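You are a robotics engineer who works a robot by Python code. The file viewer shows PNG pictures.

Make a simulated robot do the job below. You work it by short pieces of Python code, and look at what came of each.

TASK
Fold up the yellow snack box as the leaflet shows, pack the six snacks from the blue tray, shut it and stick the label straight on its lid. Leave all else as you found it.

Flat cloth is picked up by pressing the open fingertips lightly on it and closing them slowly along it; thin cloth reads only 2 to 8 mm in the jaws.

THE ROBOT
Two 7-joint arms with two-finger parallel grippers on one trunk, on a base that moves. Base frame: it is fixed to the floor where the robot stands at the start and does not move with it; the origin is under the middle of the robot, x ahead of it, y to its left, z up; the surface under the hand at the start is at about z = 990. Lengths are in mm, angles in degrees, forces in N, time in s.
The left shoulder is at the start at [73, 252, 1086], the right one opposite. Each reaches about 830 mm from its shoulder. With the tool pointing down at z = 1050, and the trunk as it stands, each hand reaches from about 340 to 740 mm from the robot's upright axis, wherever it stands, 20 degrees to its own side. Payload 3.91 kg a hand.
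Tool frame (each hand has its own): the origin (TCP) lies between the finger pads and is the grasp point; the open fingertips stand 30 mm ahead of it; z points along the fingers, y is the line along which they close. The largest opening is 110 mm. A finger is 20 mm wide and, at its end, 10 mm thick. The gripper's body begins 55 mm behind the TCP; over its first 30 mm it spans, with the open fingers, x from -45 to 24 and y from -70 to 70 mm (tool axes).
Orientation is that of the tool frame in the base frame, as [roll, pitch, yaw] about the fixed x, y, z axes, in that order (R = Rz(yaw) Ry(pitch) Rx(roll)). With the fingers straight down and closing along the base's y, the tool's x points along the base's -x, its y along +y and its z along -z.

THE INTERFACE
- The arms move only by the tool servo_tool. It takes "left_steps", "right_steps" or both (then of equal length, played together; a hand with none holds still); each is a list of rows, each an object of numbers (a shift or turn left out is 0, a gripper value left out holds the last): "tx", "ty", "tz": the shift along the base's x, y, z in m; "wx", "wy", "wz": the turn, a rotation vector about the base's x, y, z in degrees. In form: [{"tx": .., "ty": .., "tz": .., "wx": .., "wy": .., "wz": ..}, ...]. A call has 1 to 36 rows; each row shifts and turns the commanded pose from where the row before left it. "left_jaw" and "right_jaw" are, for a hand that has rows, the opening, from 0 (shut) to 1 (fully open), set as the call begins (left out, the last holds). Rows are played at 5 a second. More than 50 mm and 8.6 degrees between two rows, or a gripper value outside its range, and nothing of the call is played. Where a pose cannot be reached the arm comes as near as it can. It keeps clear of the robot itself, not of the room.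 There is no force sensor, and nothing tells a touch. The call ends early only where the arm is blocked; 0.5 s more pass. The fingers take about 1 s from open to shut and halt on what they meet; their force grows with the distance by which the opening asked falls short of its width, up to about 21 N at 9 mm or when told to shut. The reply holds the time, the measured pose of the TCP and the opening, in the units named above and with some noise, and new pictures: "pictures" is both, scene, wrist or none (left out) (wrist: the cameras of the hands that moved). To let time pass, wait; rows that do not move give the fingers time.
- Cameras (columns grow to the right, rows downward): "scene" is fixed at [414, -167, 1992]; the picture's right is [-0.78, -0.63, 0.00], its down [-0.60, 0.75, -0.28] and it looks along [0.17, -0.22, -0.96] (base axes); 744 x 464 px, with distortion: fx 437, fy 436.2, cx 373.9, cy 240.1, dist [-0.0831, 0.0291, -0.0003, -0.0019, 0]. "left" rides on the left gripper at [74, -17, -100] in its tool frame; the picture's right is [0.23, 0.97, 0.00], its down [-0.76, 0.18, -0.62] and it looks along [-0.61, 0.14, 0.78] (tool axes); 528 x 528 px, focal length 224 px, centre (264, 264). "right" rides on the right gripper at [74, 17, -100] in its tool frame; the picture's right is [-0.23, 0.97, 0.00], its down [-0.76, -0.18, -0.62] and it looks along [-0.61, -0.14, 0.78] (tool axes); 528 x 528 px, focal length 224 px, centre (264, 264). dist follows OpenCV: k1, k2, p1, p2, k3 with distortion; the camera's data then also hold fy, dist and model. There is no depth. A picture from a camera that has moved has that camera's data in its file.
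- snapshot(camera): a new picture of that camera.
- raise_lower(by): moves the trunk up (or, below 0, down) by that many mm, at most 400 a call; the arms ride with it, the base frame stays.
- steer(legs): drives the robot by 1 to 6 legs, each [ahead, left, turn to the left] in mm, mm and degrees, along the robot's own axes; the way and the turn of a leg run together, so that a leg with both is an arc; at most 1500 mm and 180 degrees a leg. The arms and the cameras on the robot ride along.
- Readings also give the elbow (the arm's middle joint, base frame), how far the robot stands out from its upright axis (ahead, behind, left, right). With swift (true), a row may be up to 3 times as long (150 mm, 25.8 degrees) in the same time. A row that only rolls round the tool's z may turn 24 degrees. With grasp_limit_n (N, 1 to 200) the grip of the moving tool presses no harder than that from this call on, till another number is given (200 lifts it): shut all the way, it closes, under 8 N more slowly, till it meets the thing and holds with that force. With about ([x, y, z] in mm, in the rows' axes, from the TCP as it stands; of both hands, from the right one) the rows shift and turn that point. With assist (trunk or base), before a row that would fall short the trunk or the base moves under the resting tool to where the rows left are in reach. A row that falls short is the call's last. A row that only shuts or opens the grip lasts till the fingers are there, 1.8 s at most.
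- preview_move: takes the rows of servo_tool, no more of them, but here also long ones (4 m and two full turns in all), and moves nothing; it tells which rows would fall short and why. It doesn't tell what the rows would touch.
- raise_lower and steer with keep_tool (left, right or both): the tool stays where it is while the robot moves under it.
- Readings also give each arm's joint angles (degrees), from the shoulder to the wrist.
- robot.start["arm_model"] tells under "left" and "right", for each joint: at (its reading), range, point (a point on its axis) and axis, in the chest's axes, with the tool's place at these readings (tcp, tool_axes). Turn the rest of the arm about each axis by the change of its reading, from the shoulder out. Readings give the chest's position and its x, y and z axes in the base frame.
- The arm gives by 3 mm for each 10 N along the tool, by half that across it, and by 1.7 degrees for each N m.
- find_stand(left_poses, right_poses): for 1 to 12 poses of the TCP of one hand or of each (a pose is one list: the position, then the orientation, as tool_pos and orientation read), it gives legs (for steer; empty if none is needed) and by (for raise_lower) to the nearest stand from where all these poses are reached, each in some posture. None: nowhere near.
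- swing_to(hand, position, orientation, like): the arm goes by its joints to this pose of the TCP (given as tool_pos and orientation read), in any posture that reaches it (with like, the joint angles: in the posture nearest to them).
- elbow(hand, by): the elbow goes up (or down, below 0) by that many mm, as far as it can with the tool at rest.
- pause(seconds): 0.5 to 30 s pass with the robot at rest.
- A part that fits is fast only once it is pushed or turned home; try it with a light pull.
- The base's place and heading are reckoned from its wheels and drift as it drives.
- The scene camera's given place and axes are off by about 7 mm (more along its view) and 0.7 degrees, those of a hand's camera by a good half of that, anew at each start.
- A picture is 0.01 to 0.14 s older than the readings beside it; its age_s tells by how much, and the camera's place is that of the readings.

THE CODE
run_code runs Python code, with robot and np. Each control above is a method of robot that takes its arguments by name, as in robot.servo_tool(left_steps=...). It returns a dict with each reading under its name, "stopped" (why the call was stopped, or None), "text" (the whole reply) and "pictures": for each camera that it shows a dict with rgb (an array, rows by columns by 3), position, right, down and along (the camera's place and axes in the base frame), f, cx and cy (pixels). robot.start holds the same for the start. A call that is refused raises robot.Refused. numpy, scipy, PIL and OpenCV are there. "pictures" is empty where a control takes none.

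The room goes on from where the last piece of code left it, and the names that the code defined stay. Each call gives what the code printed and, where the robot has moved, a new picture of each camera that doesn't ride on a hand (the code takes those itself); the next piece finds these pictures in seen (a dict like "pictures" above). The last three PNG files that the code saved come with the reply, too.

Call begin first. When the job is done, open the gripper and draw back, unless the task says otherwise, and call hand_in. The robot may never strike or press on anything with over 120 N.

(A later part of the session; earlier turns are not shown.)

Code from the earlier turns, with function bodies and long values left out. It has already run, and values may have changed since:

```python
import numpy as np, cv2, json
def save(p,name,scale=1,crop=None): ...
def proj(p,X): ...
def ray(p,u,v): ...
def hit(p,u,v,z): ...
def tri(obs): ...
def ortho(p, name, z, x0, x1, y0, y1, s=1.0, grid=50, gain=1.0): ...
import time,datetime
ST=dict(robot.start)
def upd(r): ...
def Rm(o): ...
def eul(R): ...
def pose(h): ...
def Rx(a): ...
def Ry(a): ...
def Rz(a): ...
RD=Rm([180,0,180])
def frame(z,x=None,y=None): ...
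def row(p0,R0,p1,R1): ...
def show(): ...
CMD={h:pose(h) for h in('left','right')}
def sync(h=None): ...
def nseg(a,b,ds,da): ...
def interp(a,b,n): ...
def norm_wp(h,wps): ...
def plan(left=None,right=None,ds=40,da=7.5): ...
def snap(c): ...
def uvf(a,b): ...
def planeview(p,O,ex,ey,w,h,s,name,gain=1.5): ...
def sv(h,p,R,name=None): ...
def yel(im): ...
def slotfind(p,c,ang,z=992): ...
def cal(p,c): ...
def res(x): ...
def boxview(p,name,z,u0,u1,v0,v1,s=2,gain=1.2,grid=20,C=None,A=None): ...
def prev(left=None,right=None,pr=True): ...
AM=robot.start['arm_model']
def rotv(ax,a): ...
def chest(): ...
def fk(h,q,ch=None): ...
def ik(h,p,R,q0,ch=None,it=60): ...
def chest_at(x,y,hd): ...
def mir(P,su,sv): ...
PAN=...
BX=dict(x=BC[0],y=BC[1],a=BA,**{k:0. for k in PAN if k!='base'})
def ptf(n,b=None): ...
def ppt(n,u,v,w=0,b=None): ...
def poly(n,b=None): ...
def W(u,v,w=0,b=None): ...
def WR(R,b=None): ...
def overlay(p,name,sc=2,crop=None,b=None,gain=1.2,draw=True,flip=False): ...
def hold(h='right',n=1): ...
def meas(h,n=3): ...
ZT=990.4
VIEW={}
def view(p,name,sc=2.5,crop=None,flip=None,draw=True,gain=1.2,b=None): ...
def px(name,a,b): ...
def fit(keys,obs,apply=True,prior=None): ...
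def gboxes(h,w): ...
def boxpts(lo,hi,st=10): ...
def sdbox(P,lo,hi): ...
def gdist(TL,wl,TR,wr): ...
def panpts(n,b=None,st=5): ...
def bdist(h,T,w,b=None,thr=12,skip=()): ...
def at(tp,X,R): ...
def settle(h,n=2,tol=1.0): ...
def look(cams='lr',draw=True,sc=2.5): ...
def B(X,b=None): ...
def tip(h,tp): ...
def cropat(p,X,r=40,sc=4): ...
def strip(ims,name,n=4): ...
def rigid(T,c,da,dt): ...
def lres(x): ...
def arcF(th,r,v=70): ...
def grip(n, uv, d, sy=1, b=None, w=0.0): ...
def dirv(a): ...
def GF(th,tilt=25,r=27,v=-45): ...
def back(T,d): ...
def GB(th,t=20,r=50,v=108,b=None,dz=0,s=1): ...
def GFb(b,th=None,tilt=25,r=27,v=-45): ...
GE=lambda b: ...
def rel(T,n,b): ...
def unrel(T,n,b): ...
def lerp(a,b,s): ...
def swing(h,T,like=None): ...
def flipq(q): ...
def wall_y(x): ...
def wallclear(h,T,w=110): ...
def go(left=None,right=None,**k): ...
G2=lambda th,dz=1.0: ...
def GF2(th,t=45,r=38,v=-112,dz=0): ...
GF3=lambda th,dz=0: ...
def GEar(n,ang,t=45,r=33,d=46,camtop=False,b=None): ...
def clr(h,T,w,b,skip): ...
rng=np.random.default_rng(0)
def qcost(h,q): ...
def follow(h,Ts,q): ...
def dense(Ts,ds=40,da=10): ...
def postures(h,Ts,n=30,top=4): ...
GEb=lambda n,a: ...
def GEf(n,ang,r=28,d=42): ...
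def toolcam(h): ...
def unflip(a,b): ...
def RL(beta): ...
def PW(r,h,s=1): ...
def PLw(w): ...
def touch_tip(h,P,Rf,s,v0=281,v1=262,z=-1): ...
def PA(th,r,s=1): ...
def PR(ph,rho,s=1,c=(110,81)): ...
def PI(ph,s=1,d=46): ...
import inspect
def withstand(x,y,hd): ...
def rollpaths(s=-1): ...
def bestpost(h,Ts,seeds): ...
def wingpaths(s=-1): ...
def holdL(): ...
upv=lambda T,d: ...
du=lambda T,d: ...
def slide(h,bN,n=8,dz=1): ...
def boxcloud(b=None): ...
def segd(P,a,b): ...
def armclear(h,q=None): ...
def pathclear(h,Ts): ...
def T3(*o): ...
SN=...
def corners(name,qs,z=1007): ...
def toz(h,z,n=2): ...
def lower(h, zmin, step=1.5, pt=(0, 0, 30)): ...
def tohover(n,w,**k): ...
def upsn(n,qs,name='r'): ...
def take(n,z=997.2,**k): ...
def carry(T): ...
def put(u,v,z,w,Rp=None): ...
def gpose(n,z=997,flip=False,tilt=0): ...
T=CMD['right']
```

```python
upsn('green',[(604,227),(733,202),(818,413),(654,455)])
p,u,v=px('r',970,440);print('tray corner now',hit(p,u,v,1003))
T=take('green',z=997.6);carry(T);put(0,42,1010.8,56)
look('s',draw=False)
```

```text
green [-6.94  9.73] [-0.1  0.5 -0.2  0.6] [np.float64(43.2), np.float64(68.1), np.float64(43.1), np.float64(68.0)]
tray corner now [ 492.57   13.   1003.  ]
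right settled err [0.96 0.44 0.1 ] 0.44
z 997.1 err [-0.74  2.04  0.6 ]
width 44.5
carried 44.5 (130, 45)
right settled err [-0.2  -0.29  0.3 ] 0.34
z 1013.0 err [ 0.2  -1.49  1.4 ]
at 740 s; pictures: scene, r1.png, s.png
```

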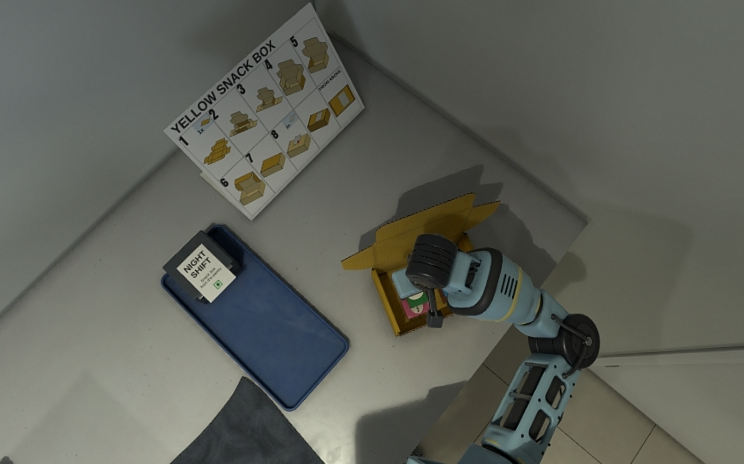

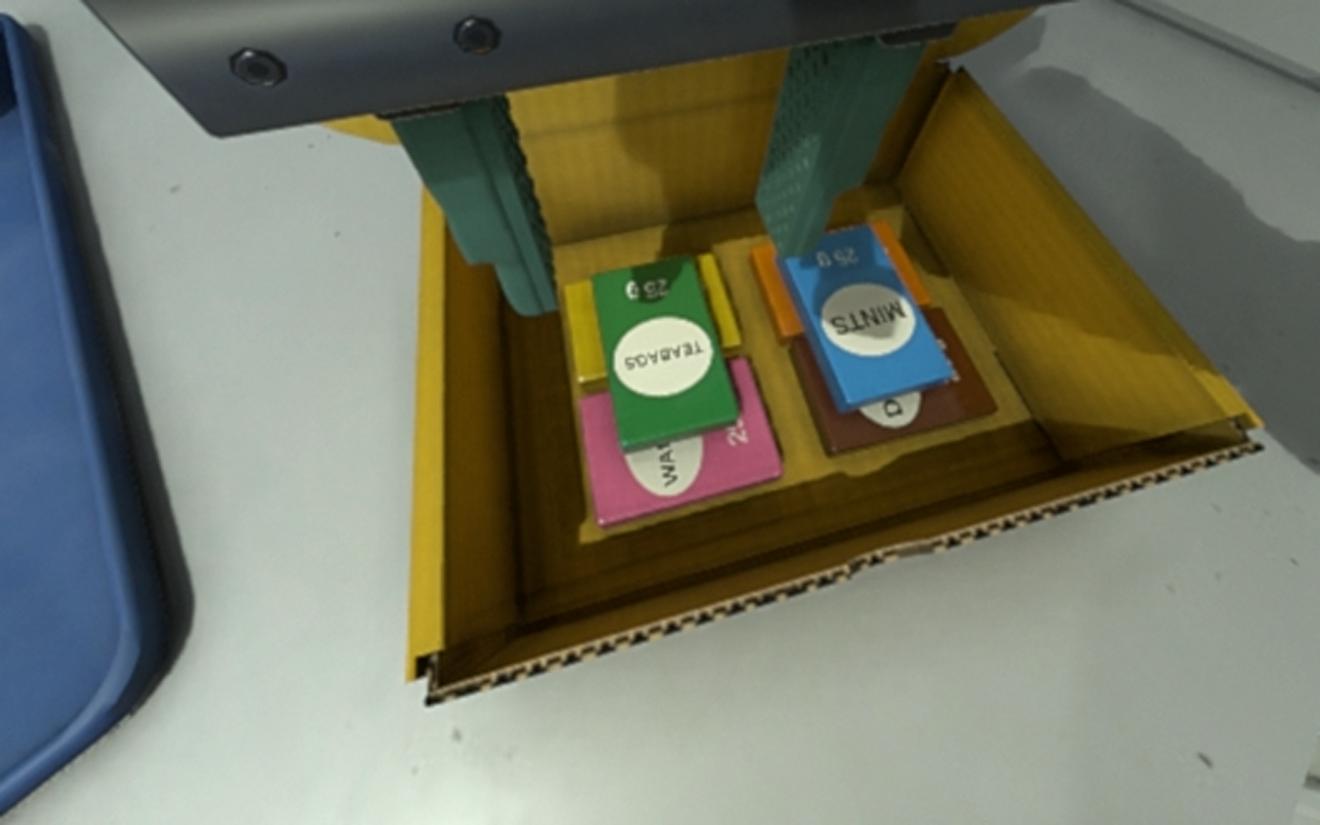

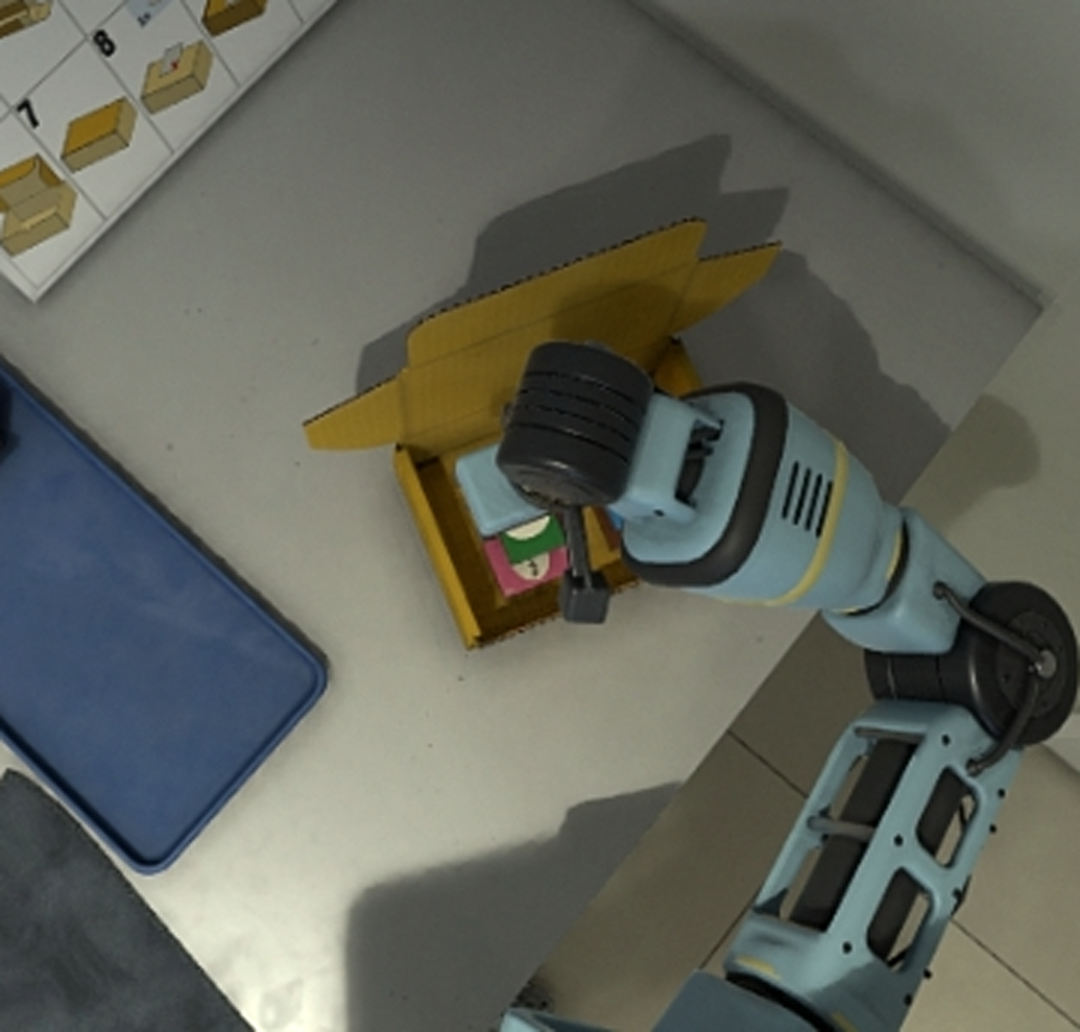

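```python
for n in('lid','T','Dl','Dr','B','F'): print(n,PAN[n])
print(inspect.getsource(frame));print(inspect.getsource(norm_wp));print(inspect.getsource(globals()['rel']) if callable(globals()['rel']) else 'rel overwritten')
print(AM['left']['point'],AM['left']['tcp'])
print(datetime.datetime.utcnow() if hasattr(datetime,'datetime') else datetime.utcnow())
show()
```

```text
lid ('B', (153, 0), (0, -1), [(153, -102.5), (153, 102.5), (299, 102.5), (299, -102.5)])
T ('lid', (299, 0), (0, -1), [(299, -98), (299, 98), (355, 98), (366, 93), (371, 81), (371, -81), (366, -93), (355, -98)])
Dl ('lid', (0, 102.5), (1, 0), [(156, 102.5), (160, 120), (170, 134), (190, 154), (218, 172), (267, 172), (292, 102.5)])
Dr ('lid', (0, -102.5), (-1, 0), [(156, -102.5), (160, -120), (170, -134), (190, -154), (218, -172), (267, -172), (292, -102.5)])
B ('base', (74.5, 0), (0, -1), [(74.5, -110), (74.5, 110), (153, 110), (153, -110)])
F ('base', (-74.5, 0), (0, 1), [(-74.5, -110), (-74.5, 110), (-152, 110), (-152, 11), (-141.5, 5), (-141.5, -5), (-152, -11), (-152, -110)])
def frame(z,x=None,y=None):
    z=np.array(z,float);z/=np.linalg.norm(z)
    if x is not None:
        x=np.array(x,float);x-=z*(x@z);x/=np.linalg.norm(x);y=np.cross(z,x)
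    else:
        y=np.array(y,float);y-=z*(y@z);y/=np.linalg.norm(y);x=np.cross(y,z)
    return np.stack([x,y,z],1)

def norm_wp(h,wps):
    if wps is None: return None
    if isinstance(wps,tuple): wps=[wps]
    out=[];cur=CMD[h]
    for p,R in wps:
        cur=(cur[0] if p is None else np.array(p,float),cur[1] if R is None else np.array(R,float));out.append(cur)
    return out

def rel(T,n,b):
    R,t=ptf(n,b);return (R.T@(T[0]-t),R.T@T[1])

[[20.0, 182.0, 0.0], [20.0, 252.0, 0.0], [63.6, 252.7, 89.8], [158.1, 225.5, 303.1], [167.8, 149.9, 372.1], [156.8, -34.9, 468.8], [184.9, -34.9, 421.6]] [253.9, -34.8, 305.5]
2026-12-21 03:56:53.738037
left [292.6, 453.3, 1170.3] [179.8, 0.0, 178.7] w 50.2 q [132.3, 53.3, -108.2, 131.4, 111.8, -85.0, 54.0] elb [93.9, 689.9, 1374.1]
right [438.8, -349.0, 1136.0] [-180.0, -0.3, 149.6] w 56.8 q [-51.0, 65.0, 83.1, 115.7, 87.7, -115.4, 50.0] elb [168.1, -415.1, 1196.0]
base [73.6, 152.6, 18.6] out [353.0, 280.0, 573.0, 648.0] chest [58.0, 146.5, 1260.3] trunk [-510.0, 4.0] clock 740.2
at 740 s; pictures: none, as the robot has not moved
```

```python
def GD(s,th,p,sy,b=None,uv=(243,146)):
    n='Dl' if s>0 else 'Dr';b=dict(BX if b is None else b);b[n]=th
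    return grip(n,(uv[0],s*uv[1]),(-np.sin(np.radians(p)),-s*np.cos(np.radians(p))),sy,b)
def GT(s,th,p,sy,b=None,uv=(347,74)):
    b=dict(BX if b is None else b);b['T']=th
    return grip('T',(uv[0],s*uv[1]),(-np.sin(np.radians(p)),-s*np.cos(np.radians(p))),sy,b)
def seeds(h,n=8):
    rg=np.array(AM[h]['range']);out=[]
    for base in([114,-8,-117,76],[-40,127,40,95],[60,60,-60,80],[130,50,-106,110],[20,90,-10,90]):
        for w_ in([100,-70,50],[-80,70,-130],[100,-70,-130],[-80,70,50],[0,60,0],[0,-60,0]):
            out.append(np.array(base+w_,float))
    return [out[i] for i in rng.choice(len(out),n,replace=False)]
keep={k:ST[k] for k in('chest position','chest axes')};b0=dict(BX)
t0=time.time()
withstand(-100,-82,0)
for a_ in(0,-20):
  BX.update(x=350,y=-110,a=a_,T=62)
  for p_ in(0,25,45):
    for sy in(1,-1):
        Ts=[GD(1,th,p_,sy) for th in np.linspace(0,130,7)]
        cam='up' if Ts[0][1][2,0]>0 else 'down'
        cl=min(clr('left',T,14,dict(BX,Dl=th),('Dl',)) for T,th in zip(Ts,np.linspace(0,130,7)))
        cl0=min(clr('left',T,14,dict(BX,Dl=th,T=0),('Dl',)) for T,th in zip(Ts,np.linspace(0,130,7)))
        c,Q=bestpost('left',Ts,seeds('left',10))
        print(a_,p_,sy,cam,cl,cl0,round(c),None if Q is None else (np.round(Q[0]).astype(int).tolist(),np.round(Q[-1]).astype(int).tolist()))
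ST.update(keep);BX.update(b0);print(time.time()-t0)
```

```text
0 0 1 up (21, 'f+', 'lid') (21, 'f+', 'lid') -32 ([91, 45, -96, 76, 5, 60, -102], [48, -12, -56, 94, -68, -108, -125])
0 0 -1 down (-6, 'cam', 'F') (-6, 'cam', 'F') 2 ([56, 31, -30, 76, 129, -73, -68], [37, -21, -44, 94, -83, -93, 51])
0 25 1 up (18, 'f+', 'lid') (18, 'f+', 'lid') 4 ([126, 33, -142, 78, -160, -58, 76], [135, -12, -128, 95, -98, 92, 135])
0 25 -1 down (8, 'box', 'T') (18, 'f-', 'lid') 8 ([122, 37, -132, 79, 9, 57, 82], [137, -13, -129, 95, 84, -90, 135])
0 45 1 up (-14, 'body', 'T') (16, 'f+', 'lid') 11 ([113, 39, -105, 78, -37, 64, -63], [143, -9, -132, 91, -77, 74, 122])
0 45 -1 down (-19, 'body', 'T') (16, 'f-', 'lid') 23 ([104, 40, -89, 78, 131, -69, -56], [129, 0, -115, 91, 86, -92, 123])
-20 0 1 up (21, 'f+', 'lid') (21, 'f+', 'lid') -99 None
-20 0 -1 down (-6, 'cam', 'F') (-6, 'cam', 'F') -99 None
-20 25 1 up (18, 'f+', 'lid') (18, 'f+', 'lid') 0 ([102, 6, -134, 12, -164, -104, 80], [153, -23, -144, 104, -98, 56, 137])
-20 25 -1 down (8, 'box', 'T') (18, 'f-', 'lid') 11 ([101, 6, -128, 13, 11, 104, 81], [134, -4, -125, 104, 65, -83, 129])
-20 45 1 up (-14, 'body', 'T') (16, 'f+', 'lid') 19 ([103, 12, -91, 31, -42, 96, -86], [132, 3, -117, 96, -100, 78, 111])
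-20 45 -1 down (-19, 'body', 'T') (16, 'f-', 'lid') 2 ([106, 12, -99, 31, 145, -95, -88], [154, -16, -145, 96, 109, -46, 108])
15.357572317123413
at 740 s; pictures: none, as the robot has not moved
```

```python
def HW(s,tilt=45,u=-8,h=80.7): return at((10,0,30),W(u,s*110,h),WR(Rx(-s*tilt)@Rz(-s*90)@RD))
def chain(al,th,sB,w=0):
    b=dict(BX,lid=180-BX['B']-al,T=th);return ppt('T',299+sB,0,-1.4-w,b)
keep={k:ST[k] for k in('chest position','chest axes')};b0=dict(BX)
def rep(name,h,Ts,n=10):
    c,Q=bestpost(h,Ts,seeds(h,n));print(name,h,round(c),None if Q is None else (np.round(Q[0]).astype(int).tolist(),np.round(Q[-1]).astype(int).tolist(),'elb',np.round(fk(h,Q[0])[2][3]).tolist(),np.round(fk(h,Q[-1])[2][3]).tolist()));return Q
for st in[(-100,-82,0)]:
    withstand(*st);BX.update(x=350,y=-100,a=0)
    for s,h,o in((1,'left','right'),(-1,'right','left')):
        for sy in(1,-1):
            Ts=[GD(s,th,45,sy) for th in np.linspace(0,130,7)]
            rep('dust sy%d cam %s gd %s'%(sy,'up' if Ts[0][1][2,0]>0 else 'down',min(gdist(*((T,14,HW(-s),70) if s>0 else (HW(-s),70,T,14))) for T in Ts)),h,Ts)
        rep('hold',h,[upv(HW(s),40),HW(s)])
    for p_ in(0,25):
        for sy in(1,-1):
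            bb=dict(BX,Dl=83,Dr=83);ths=np.linspace(0,95,5);Ts=[GT(1,th,p_,sy) for th in ths]
            rep('tuck p%d sy%d cam %s clr %s'%(p_,sy,'up' if Ts[0][1][2,0]>0 else 'down',min(clr('left',T,14,dict(bb,T=th),('T',)) for T,th in zip(Ts,ths))),'left',Ts)
    Rs=WR(Ry(-38)@RD);Ts=[at((0,0,30),chain(al,th,45),Rs) for al,th in[(93,60),(70,70),(50,85),(30,106),(20,104)]]
    print([B(T[0]).round() for T in Ts])
    for h in('left','right'): rep('sweep',h,Ts)
ST.update(keep);BX.update(b0)
```

```text
dust sy1 cam up gd (107.3, 'body', 'box') left 20 ([105, 41, -91, 78, -48, 70, -58], [127, 3, -113, 93, -97, 95, 123], 'elb', [176.0, 363.0, 1289.0], [202.0, 158.0, 1411.0])
dust sy-1 cam down gd (72.3, 'cam', 'box') left 21 ([107, 41, -95, 78, 135, -68, -59], [135, -1, -122, 93, 92, -85, 124], 'elb', [174.0, 362.0, 1298.0], [179.0, 136.0, 1446.0])
hold left 36 ([115, 47, -110, 105, -46, 46, 129], [111, 46, -111, 105, -49, 42, 127], 'elb', [146.0, 392.0, 1322.0], [151.0, 390.0, 1304.0])
dust sy1 cam down gd (72.2, 'box', 'cam') right 20 ([108, 44, -97, 77, 137, -70, -63], [136, 4, -123, 98, 90, -84, 124], 'elb', [163.0, -543.0, 1301.0], [178.0, -334.0, 1451.0])
dust sy-1 cam up gd (107.4, 'box', 'body') right 20 ([105, 44, -92, 77, -46, 72, -61], [127, 9, -112, 98, -99, 95, 123], 'elb', [165.0, -544.0, 1289.0], [203.0, -359.0, 1408.0])
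hold right 38 ([71, 46, -51, 105, 104, -77, -38], [67, 46, -52, 105, 102, -74, -41], 'elb', [135.0, -559.0, 1163.0], [126.0, -560.0, 1146.0])
tuck p0 sy1 cam up clr (-4, 'F+', 'Dl') left 12 ([125, 32, -135, 79, -136, -61, 65], [118, 41, -128, 93, -143, -51, -35], 'elb', [178.0, 326.0, 1370.0], [162.0, 369.0, 1333.0])
tuck p0 sy-1 cam down clr (-4, 'F-', 'Dl') left 51 ([97, 41, -88, 79, -2, 51, 94], [76, 45, -65, 93, -24, 47, 10], 'elb', [177.0, 363.0, 1255.0], [146.0, 384.0, 1172.0])
tuck p25 sy1 cam up clr (-1, 'F+', 'Dl') left 28 ([116, 36, -103, 76, -17, 58, -68], [74, 54, -69, 116, -56, 8, -139], 'elb', [180.0, 340.0, 1340.0], [110.0, 420.0, 1177.0])
tuck p25 sy-1 cam down clr (-1, 'F-', 'Dl') left 28 ([115, 36, -102, 76, -18, 58, 112], [74, 54, -70, 116, -54, 8, 40], 'elb', [180.0, 341.0, 1337.0], [110.0, 420.0, 1179.0])
[array([ 31.,   0., 275.]), array([-35.,   0., 242.]), array([-71.,   0., 190.]), array([-79.,   0., 133.]), array([-83.,   0., 108.])]
sweep left 22 ([132, 10, -102, 96, -95, 78, -93], [124, 4, -112, 122, -113, 77, -57], 'elb', [184.0, 197.0, 1439.0], [210.0, 165.0, 1395.0])
sweep right 17 ([133, 15, -103, 100, -96, 77, -94], [124, 10, -113, 127, -115, 78, -58], 'elb', [180.0, -396.0, 1438.0], [210.0, -367.0, 1392.0])
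at 740 s; pictures: none, as the robot has not moved
```

```python
Tp=at((0,0,30),W(0,-110.5,30),RL(0))
go(right=[at((0,0,30),W(0,-40,112),RL(0)),upv(Tp,72)],rj=34,quiet=True);settle('right')
go(right=[Tp],ds=20);go(rj=0,grasp_limit_n=200);hold('right',2);print(ST['right_width'])
if 7<ST['right_width']<12 and slide('right',dict(x=365,y=-290,a=0),n=10):
    go(rj=34);hold('right',2);sync('right');go(right=[upv(CMD['right'],80)],ds=25)
look('rs');show()
```

```text
right settled err [0.03 0.53 0.5 ] 0.4
right [ 367.2 -482.7 1051.6] err [0.2 1.4 1.2] 0.3 w 33.6 q [-57, 49, 83, 102, 76, -105, 19]
right [ 367.4 -482.5 1051.7] err [0.4 1.6 1.3] 0.3 w 9.1 q [-57, 49, 83, 102, 76, -105, 19]
9.1
every row is in reach
right [ 364.7 -400.5 1052.3] err [ 0.2 -1.5  0.6] 0.3 w 9.1 q [-58, 46, 80, 119, 80, -105, 4]
right [ 365.  -400.5 1052.3] err [ 0.5 -1.5  0.6] 0.3 w 34.4 q [-58, 46, 80, 119, 80, -105, 4]
right [ 364.5 -399.2 1131.8] err [-0.4  1.4 -0.5] 0.0 w 34.4 q [-60, 51, 95, 118, 88, -115, 7]
left [294.8, 453.4, 1170.8] [179.8, 0.1, 178.7] w 50.2 q [133.4, 53.6, -107.6, 131.8, 112.3, -85.4, 54.4] elb [98.8, 688.4, 1375.9]
right [364.5, -399.2, 1131.8] [-180.0, 0.1, -180.0] w 34.4 q [-60.3, 51.4, 95.0, 118.4, 88.3, -115.4, 7.2] elb [86.2, -403.7, 1191.8]
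base [73.6, 152.6, 18.6] out [353.0, 280.0, 574.0, 675.0] chest [61.3, 147.1, 1259.0] trunk [-510.0, 4.0] clock 752.0
at 752 s; pictures: scene, r.png, s.png
```

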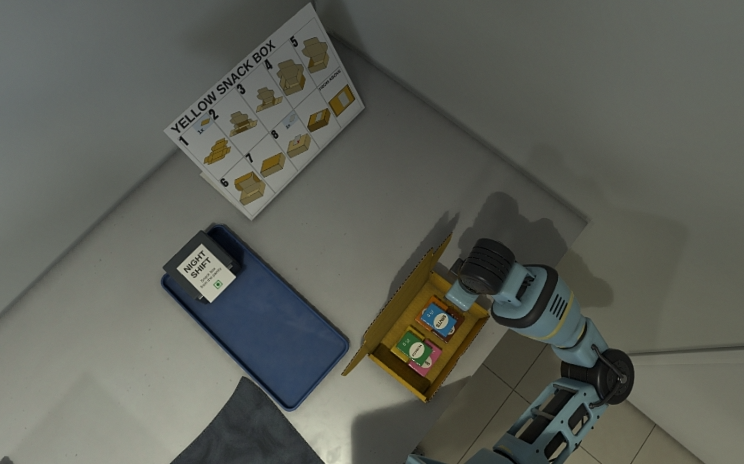

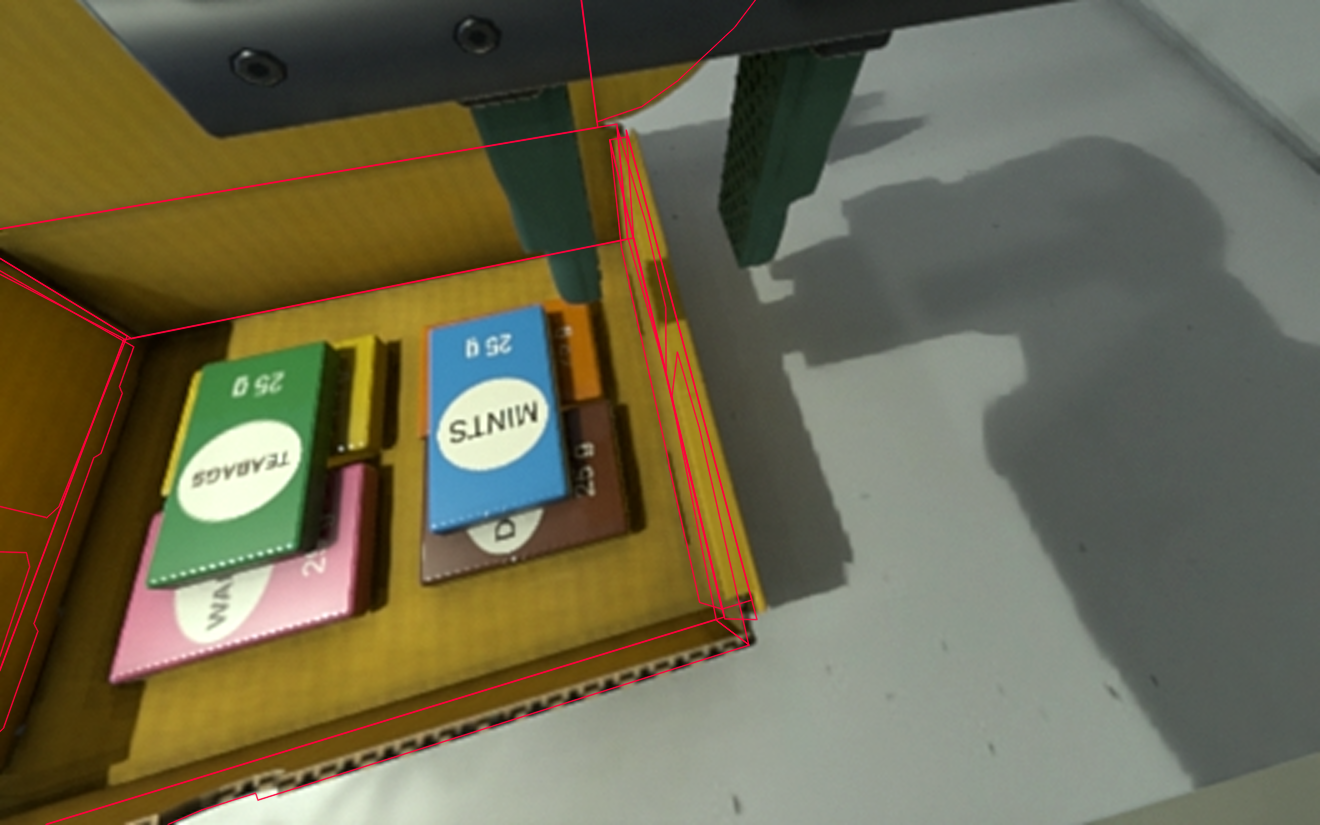

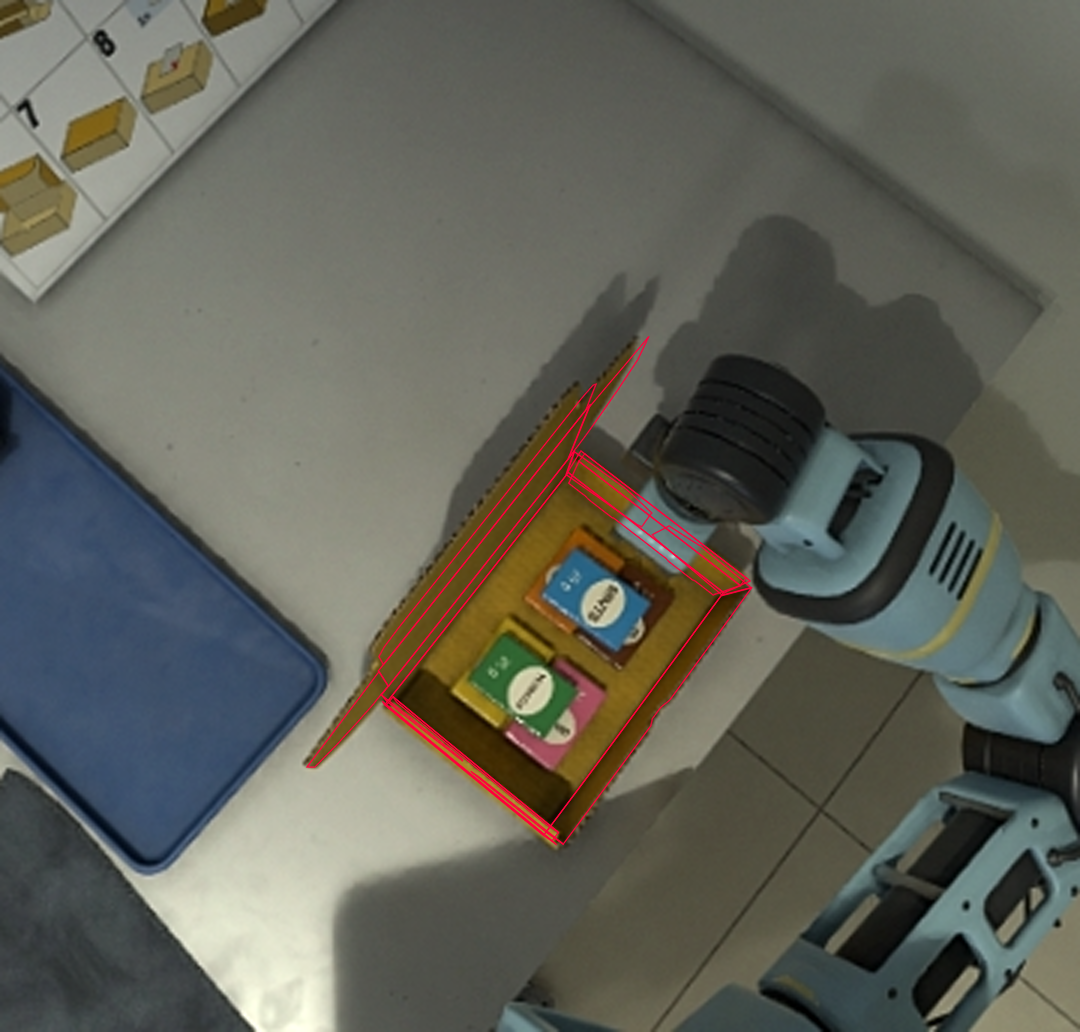

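```python
go(right=[(CMD['right'][0]+[-10,0,10],None)],quiet=True)
r=upd(robot.steer(legs=[[-183,0,0],[0,0,-18.6]]));print(r['stopped']);sync('left');sync('right');show()
Tt=(np.array([200,-290,1140.]),RD)
Q=postures('right',[Tt],n=12)
q,e=ik('right',Tt[0],Tt[1],[110,50,-95,120,104,-85,60]);print(q,e,fk('right',q)[2][3])
```

```text
None
left [202.5, 310.4, 1170.6] [179.6, 0.3, 160.8] w 50.2 q [133.1, 53.5, -107.7, 131.7, 112.2, -85.3, 54.3] elb [84.3, 594.8, 1375.6]
right [-1.8, -518.3, 1141.9] [-180.0, 0.1, 162.2] w 34.4 q [-63.0, 50.4, 98.0, 119.0, 90.2, -115.4, 7.1] elb [-269.5, -435.4, 1198.1]
base [-101.0, 93.5, 0.7] out [353.0, 280.0, 573.0, 672.0] chest [-113.5, 91.6, 1258.3] trunk [-510.0, 4.0] clock 755.3
14 [-48  96  69 130 101 -98  46] [-48  96  69 130 101 -98  46] elb [ -32. -488. 1281.] [ -32. -488. 1281.]
0 [ -66   95   88  130  -80  100 -134] [ -66   95   88  130  -80  100 -134] elb [ -29. -488. 1271.] [ -29. -488. 1271.]
[118.8   84.68 -96.56 129.66 100.53 -99.54  46.34] 0.04023652266927281 [ -29.98 -488.14 1273.66]
at 755 s; pictures: scene
```

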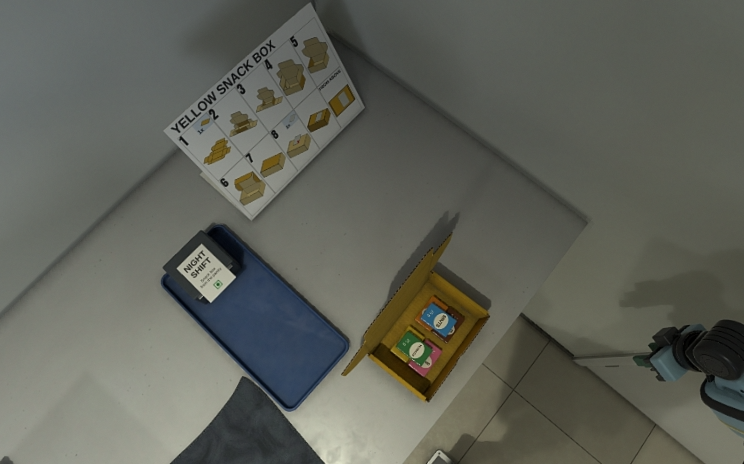

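```python
Tt=(np.array([175,-310,1170.]),Rz(-10)@RD)
if prev(right=[Tt]):
    go(right=[Tt]);q=np.array(ST['right_joint angles'])
    like=q.copy();like[0]+=180;like[1]=180-q[1];like[2]-=180;like,e=ik('right',Tt[0],Tt[1],like);print(q,like,e)
    P=np.array([fk('right',q+(like-q)*f)[0] for f in np.linspace(0,1,21)]);print(P.min(0),P.max(0))
    if P[:,0].max()<235 and P[:,2].min()>1100: swing('right',Tt,like)
show()
```

```text
every row is in reach
right [ 176.  -308.1 1168.2] err [ 1.   1.9 -1.8] 0.4 w 34.4 q [-55, 91, 84, 131, 104, -105, 55]
[ -55.2   91.    84.3  130.6  104.5 -105.4   54.6] [ 125.07   89.28  -95.48  130.54  104.61 -105.93   53.85] 0.03127659583365307
[ 173.45 -312.48 1168.05] [ 176.34 -307.83 1169.98]
None [174.6, -310.3, 1170.0] [-54.7, 90.5, 84.1, 130.5, 104.5, -105.7, 53.6] [-58.8, -491.1, 1267.7]
left [202.3, 310.2, 1170.7] [179.6, 0.3, 160.7] w 50.2 q [133.6, 53.4, -108.3, 131.7, 112.3, -85.0, 54.2] elb [87.6, 596.1, 1377.6]
right [175.5, -308.7, 1169.2] [179.9, 0.0, 170.0] w 34.4 q [-54.7, 90.7, 84.0, 130.5, 104.5, -105.6, 53.7] elb [-57.6, -490.8, 1269.3]
base [-101.1, 93.5, 0.7] out [352.0, 280.0, 573.0, 652.0] chest [-113.8, 91.6, 1258.3] trunk [-510.0, 4.0] clock 765.0
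at 765 s; pictures: scene
```

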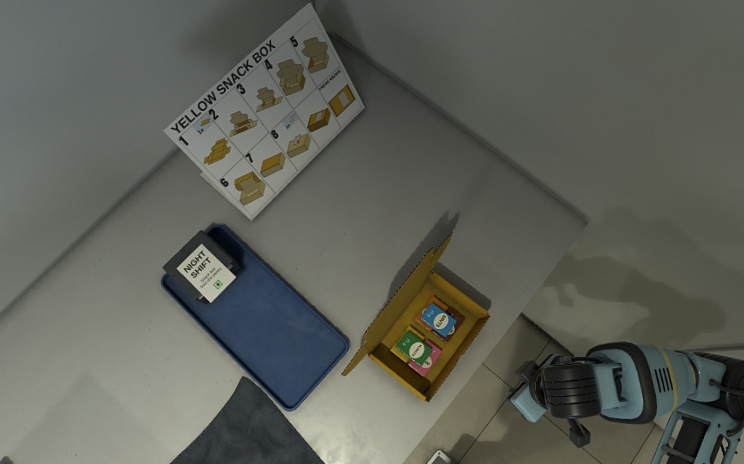

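```python
q=np.array(ST['right_joint angles'])
for X in[(200,-240,1170),(210,-190,1170),(215,-150,1170)]:
    Tt=(np.array(X,float),Rz(0)@RD);like,e=ik('right',Tt[0],Tt[1],[125,70,-100,130,105,-95,50])
    F_=[fk('right',q+(like-q)*f) for f in np.linspace(0,1,21)];P=np.array([x[0] for x in F_]);E=np.array([x[2][3] for x in F_])
    print(X,like,round(e,2),P.min(0),P.max(0),E.min(0))
Tt=(np.array([210,-190,1170.]),RD);like,e=ik('right',Tt[0],Tt[1],[125,70,-100,130,105,-95,50])
a=dict(hand='right',position=Tt[0].tolist(),orientation=eul(Tt[1]).tolist(),like=like.tolist());print(a)
```

```text
(200, -240, 1170) [ 127.49   76.19 -100.59  131.21  107.16  -98.9    56.28] 0.02 [ 172.43 -311.31 1149.13] [ 199.99 -235.16 1170.  ] [ -65.9  -493.37 1232.26]
(210, -190, 1170) [125.84  66.94 -99.76 131.07 108.51 -94.89  64.55] 0.01 [ 171.28 -312.11 1141.04] [ 210.   -182.74 1170.  ] [ -70.77 -493.65 1208.34]
(215, -150, 1170) [124.82  59.47 -99.01 130.35 109.35 -92.11  70.73] 0.04 [ 170.54 -313.1  1136.47] [ 214.98 -141.4  1170.02] [ -74.77 -493.79 1189.27]
{'hand': 'right', 'position': [210.0, -190.0, 1170.0], 'orientation': [180.0, 0.0, 180.0], 'like': [125.84384177708692, 66.93859290421288, -99.75970301896328, 131.06520562166278, 108.50972733617512, -94.89334921524086, 64.55414543754532]}
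at 765 s; pictures: none, as the robot has not moved
```

```python
r=upd(robot.swing_to(**a));print(r['text']);sync('right');sync('left')
```

```text
clock: 772.2
left_tool_pos: [202.6, 310.1, 1170.5]
left_orientation: [179.6, 0.3, 160.7]
left_width: 50.2
left_joint angles: [133.7, 53.3, -108.8, 131.6, 112.3, -84.7, 54.0]
left_elbow: [86.6, 595.2, 1380.3]
right_tool_pos: [209.7, -189.4, 1170.5]
right_orientation: [179.9, -0.2, 179.9]
right_width: 34.4
right_joint angles: [120.6, 67.2, -94.6, 130.9, 107.7, -96.6, 65.1]
right_elbow: [55.1, -450.2, 1315.8]
trunk travel left (down, up): [-510.0, 4.0]
robot x, y, heading: [-101.0, 93.5, 0.7]
stands out: [359.0, 280.0, 573.0, 613.0]
chest position: [-114.8, 91.7, 1259.2]
chest axes: [[0.9905, 0.0097, -0.1373], [-0.0098, 1.0, 0.0001], [0.1373, 0.0013, 0.9905]]
at 772 s; pictures: scene
```

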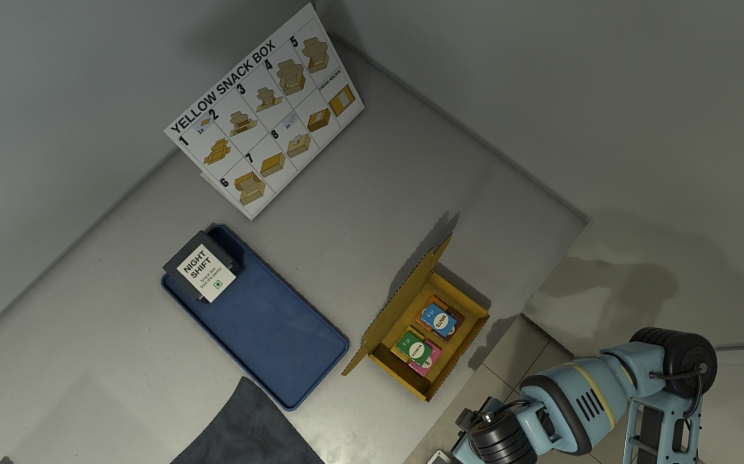

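```python
go(right=[(np.array([210,-115,1170.]),RD)]);print(ST['stands out'])
r=upd(robot.steer(legs=[[0,-170,0]]));print(r['stopped']);sync('left');sync('right');show()
Tp=at((0,0,30),W(0,110.5,30),RL(0))
path=[(np.array([300,-40,1160.]),RD),upv(Tp,85)]
if prev(left=path):
    go(left=path,lj=36);settle('left')
look('ls')
```

```text
right [ 212.7 -114.4 1170.2] err [2.7 0.6 0.2] 0.5 w 34.4 q [121, 53, -95, 130, 109, -92, 78]
[356.0, 280.0, 573.0, 567.0]
None
left [203.6, 141.3, 1170.9] [179.6, 0.3, 160.7] w 50.2 q [134.0, 53.4, -108.6, 131.7, 112.4, -84.8, 54.1] elb [88.5, 428.0, 1377.6]
right [212.2, -285.5, 1169.1] [-179.8, 0.1, 179.9] w 34.4 q [121.3, 53.5, -94.9, 130.6, 109.1, -91.8, 77.4] elb [117.0, -577.3, 1341.6]
base [-102.5, -72.9, 0.4] out [355.0, 280.0, 573.0, 568.0] chest [-112.3, -76.0, 1258.3] trunk [-510.0, 5.0] clock 775.6
every row is in reach
left [ 364.  -177.5 1136. ] err [-1.   2.   0.6] 0.2 w 36.2 q [117, -10, -107, 60, 116, -82, 66]
left settled err [ 0.2 -0.9  0.9] 0.14
at 779 s; pictures: scene, l.png, s.png
```

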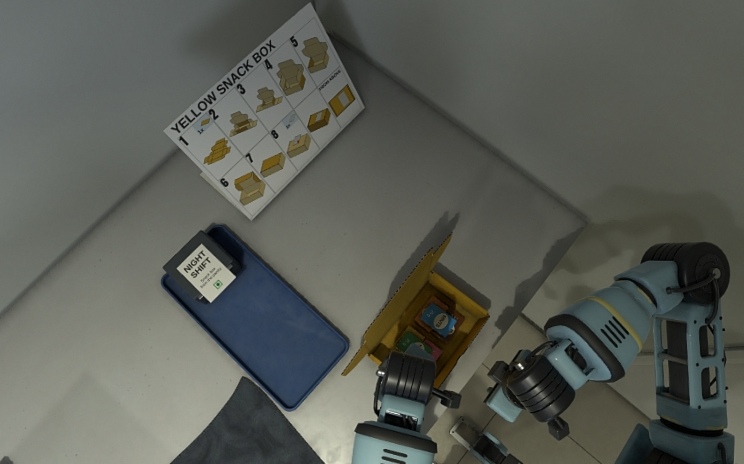

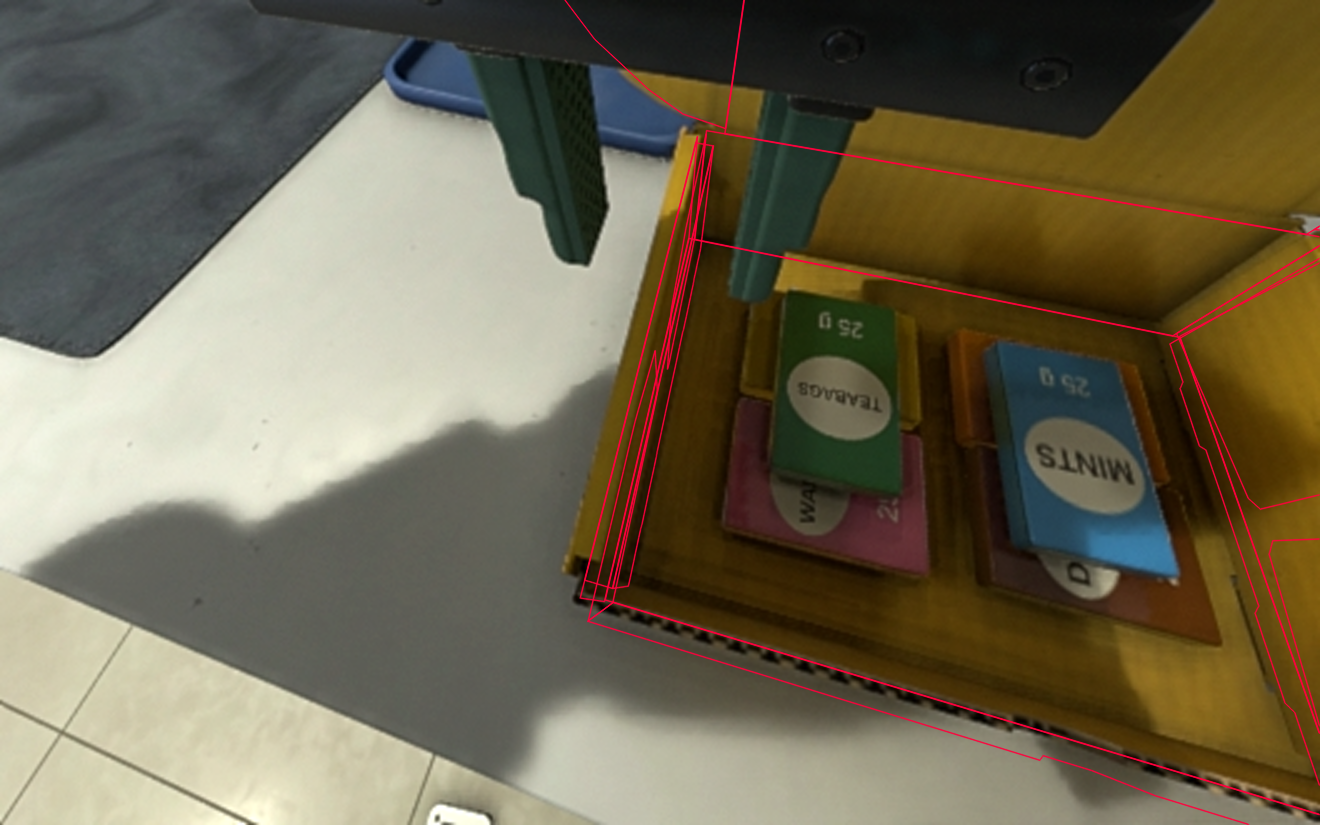

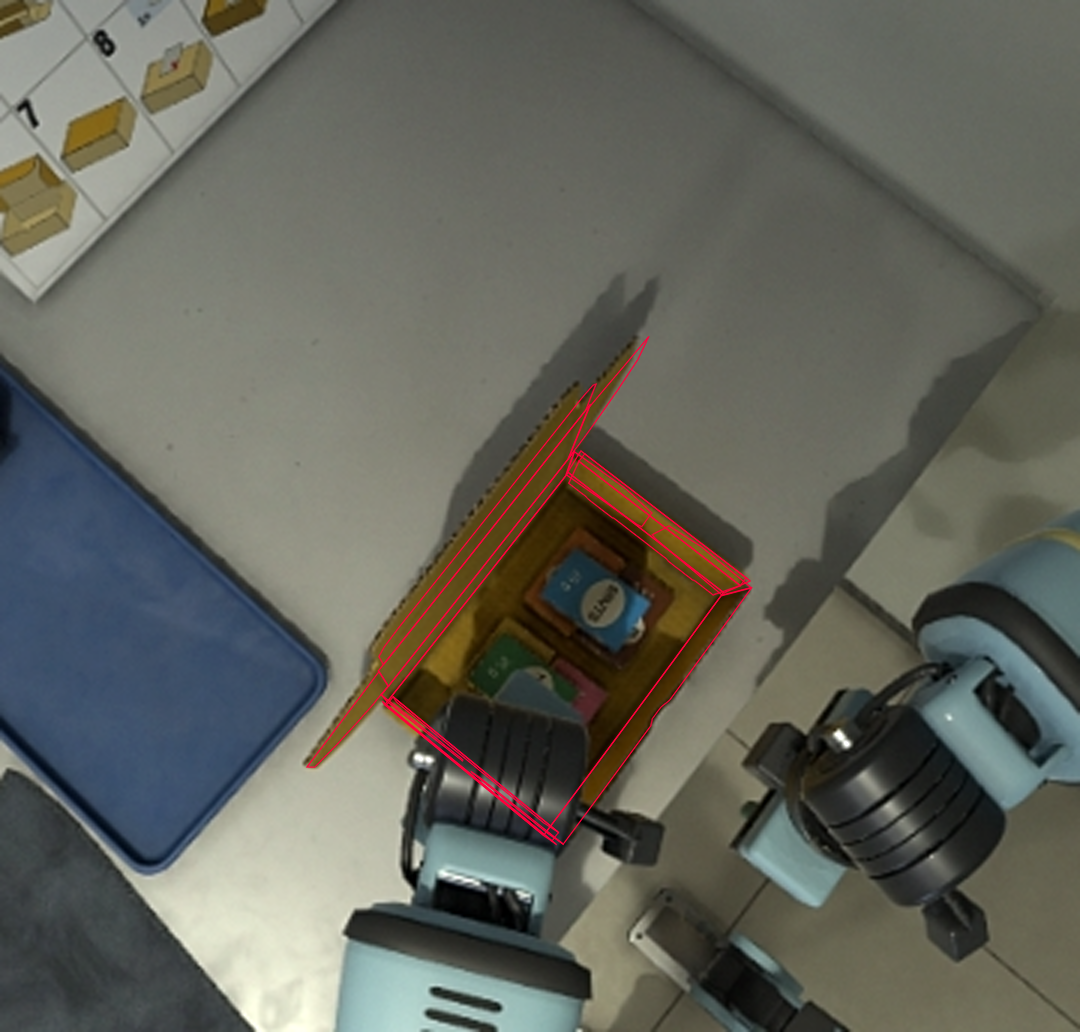

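```python
BX.update(Ol=88.5,Or=88.5)
fit(['x','y','a'],[('l','F',(-152,111,0),(574,599)),('l','Ol',(74.5,191,-1.3),(681,128)),('l','Ol',(-74.5,191,-1.3),(563,570)),('l','F',(-152,11,0),(1012,724)),('l','base',(73,-104.5,1.3),(1161,322)),('l','base',(-25,-104.5,1.3),(1231,576))])
for q in[(100,356),(400,100),(660,155)]: print(hit(*px('l',*q),ZT))
Tp=at((0,0,30),W(0,110.5,30),RL(0))
go(left=[upv(Tp,70)]);settle('left',1);go(left=[Tp],ds=20);go(lj=0,grasp_limit_n=200);hold('left',2);print(ST['left_width'])
if 7<ST['left_width']<12 and slide('left',dict(x=350,y=-90,a=0),n=10):
    go(lj=34);hold('left',2);sync('left');go(left=[upv(CMD['left'],85)],ds=25)
look('ls')
```

```text
{'x': 369.8, 'y': -285.9, 'a': 0.6} res [-0.4, 0.8, 1.0, 0.4, 1.6, 0.2, -3.0, -0.2, 6.0, 0.7, -0.6, -1.8]
[321.3   64.88 990.4 ]
[496.09  16.16 990.4 ]
[ 490.04 -150.51  990.4 ]
left [ 369.4 -175.8 1122.1] err [ 0.8 -0.4  1.7] 0.2 w 36.2 q [115, -10, -107, 60, 115, -81, 66]
left settled err [-0.16  0.53 -0.5 ] 0.19
left [ 367.6 -175.9 1050. ] err [-1.  -0.5 -0.4] 0.1 w 36.2 q [109, -11, -112, 62, 112, -75, 67]
left [ 367.4 -176.2 1049.8] err [-1.2 -0.8 -0.6] 0.3 w 8.9 q [109, -11, -112, 61, 112, -76, 67]
8.9
every row is in reach
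left [ 349.3   21.4 1049.5] err [ 0.5  1.7 -0.3] 0.3 w 8.9 q [117, 22, -117, 96, 106, -69, 67]
left [ 349.2   21.3 1049.3] err [ 0.4  1.6 -0.5] 0.4 w 33.9 q [117, 21, -118, 96, 106, -69, 68]
left [ 350.4   20.6 1136. ] err [ 1.2 -0.6  1.6] 0.4 w 33.9 q [123, 23, -112, 95, 113, -77, 65]
at 790 s; pictures: scene, l.png, s.png
```

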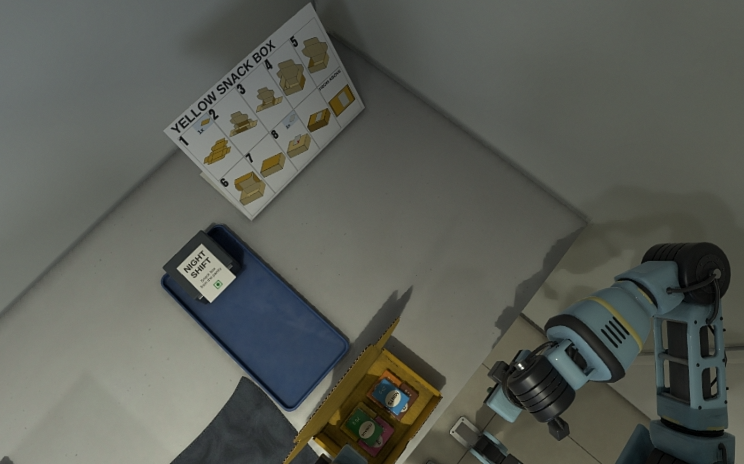

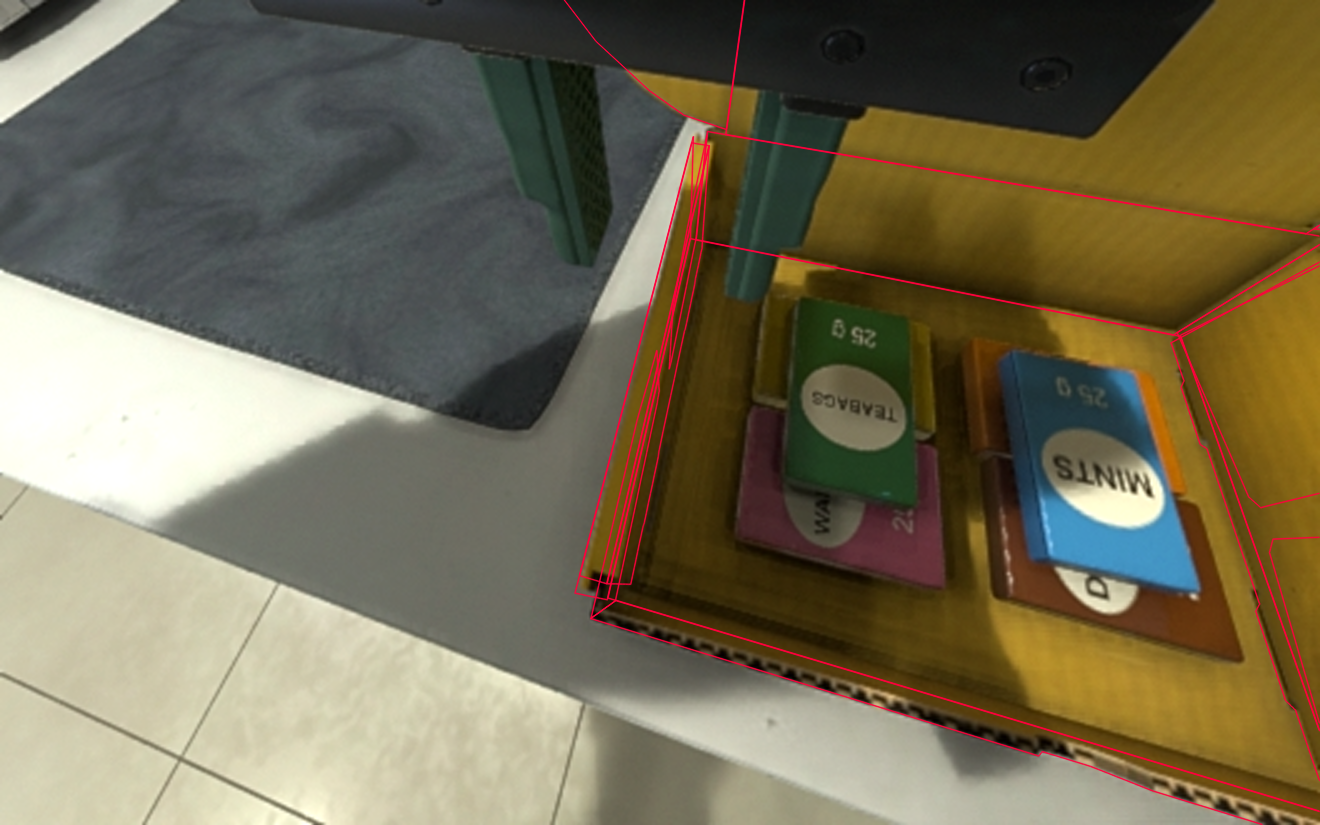

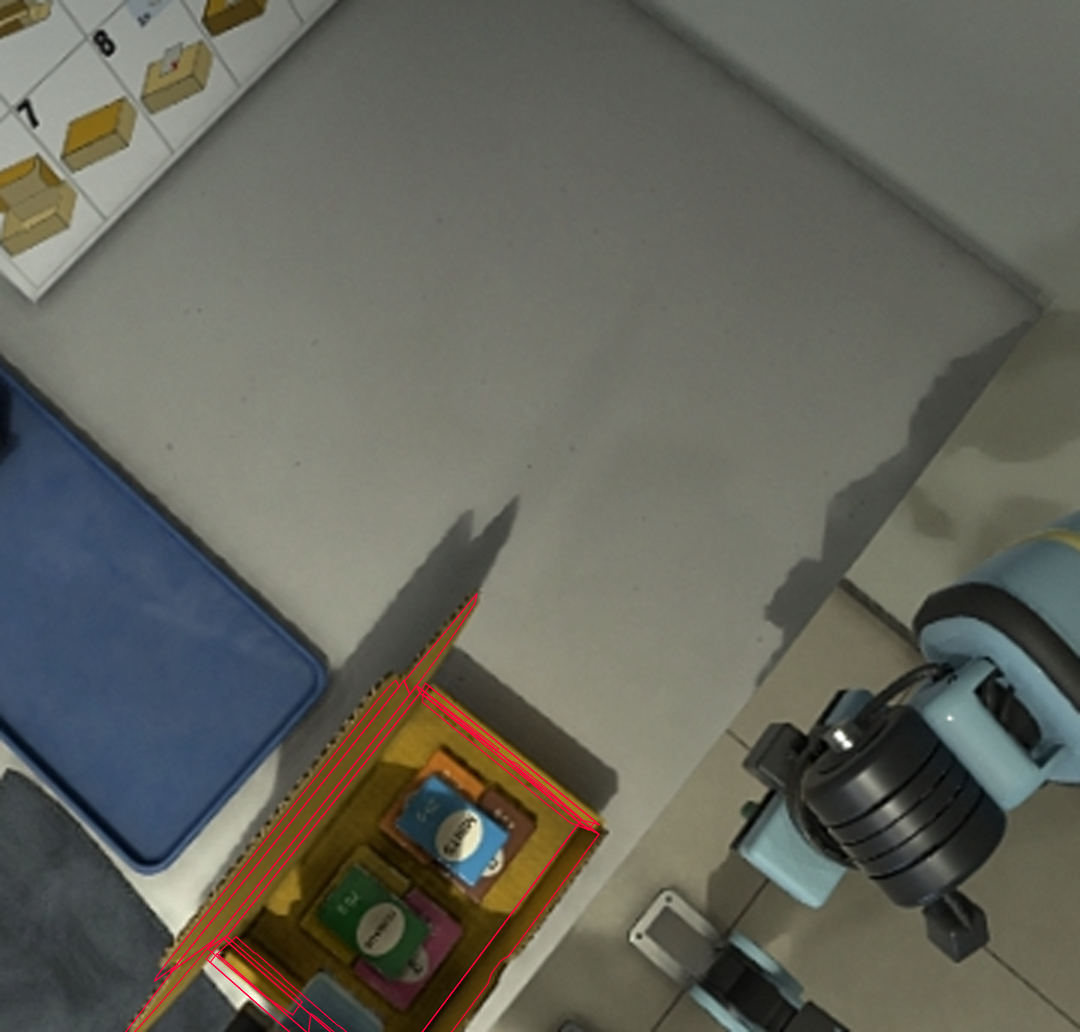

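```python
def bk(T,d): return (T[0]-T[1][:,2]*d,T[1])
TH=HW(-1);G0=GD(1,0,45,-1)
pl_=[(np.array([345,110,1190.]),Rz(-30)@Rx(-15)@RD),bk(G0,110),bk(G0,55)]
pr_=[(np.array([270,-290,1170.]),Rz(40)@RD),upv(bk(TH,40),30),upv(TH,18)]
print(min(clr('left',T,30,BX,()) for T in dense([CMD['left']]+pl_,15,8)),min(clr('right',T,70,BX,()) for T in dense([CMD['right']]+pr_,15,8)))
if prev(left=pl_,right=pr_):
    go(left=pl_,right=pr_,lj=30,rj=70);settle('left');settle('right')
look('lr');show()
```

```text
(24, 'f+', 'Dl') (19, 'f+', 'Ir')
every row is in reach
left [ 433.1  114.7 1219.8] err [-0.9 -1.4 -0. ] 0.3 w 30.2 q [105, 42, -84, 74, 131, -79, -58]
right [ 342.7 -214.1 1118.5] err [0.7 0.  1.1] 0.1 w 70.0 q [90, 53, -81, 106, 116, -59, -44]
left settled err [-0.09 -0.6  -0.4 ] 0.22
right settled err [-0.4  -0.56 -1.18] 0.39
left [434.0, 115.4, 1219.3] [-176.9, 45.0, 92.0] w 30.2 q [105.0, 42.4, -84.1, 73.5, 131.2, -79.0, -58.0] elb [165.4, 379.5, 1294.2]
right [341.6, -214.7, 1116.2] [179.6, 44.8, -90.1] w 70.0 q [90.4, 53.2, -80.8, 106.1, 116.3, -59.6, -44.4] elb [133.3, -576.0, 1231.3]
base [-102.6, -73.1, 0.4] out [595.0, 280.0, 523.0, 572.0] chest [-113.6, -76.5, 1259.9] trunk [-510.0, 5.0] clock 796.1
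at 796 s; pictures: scene, l.png, r.png
```

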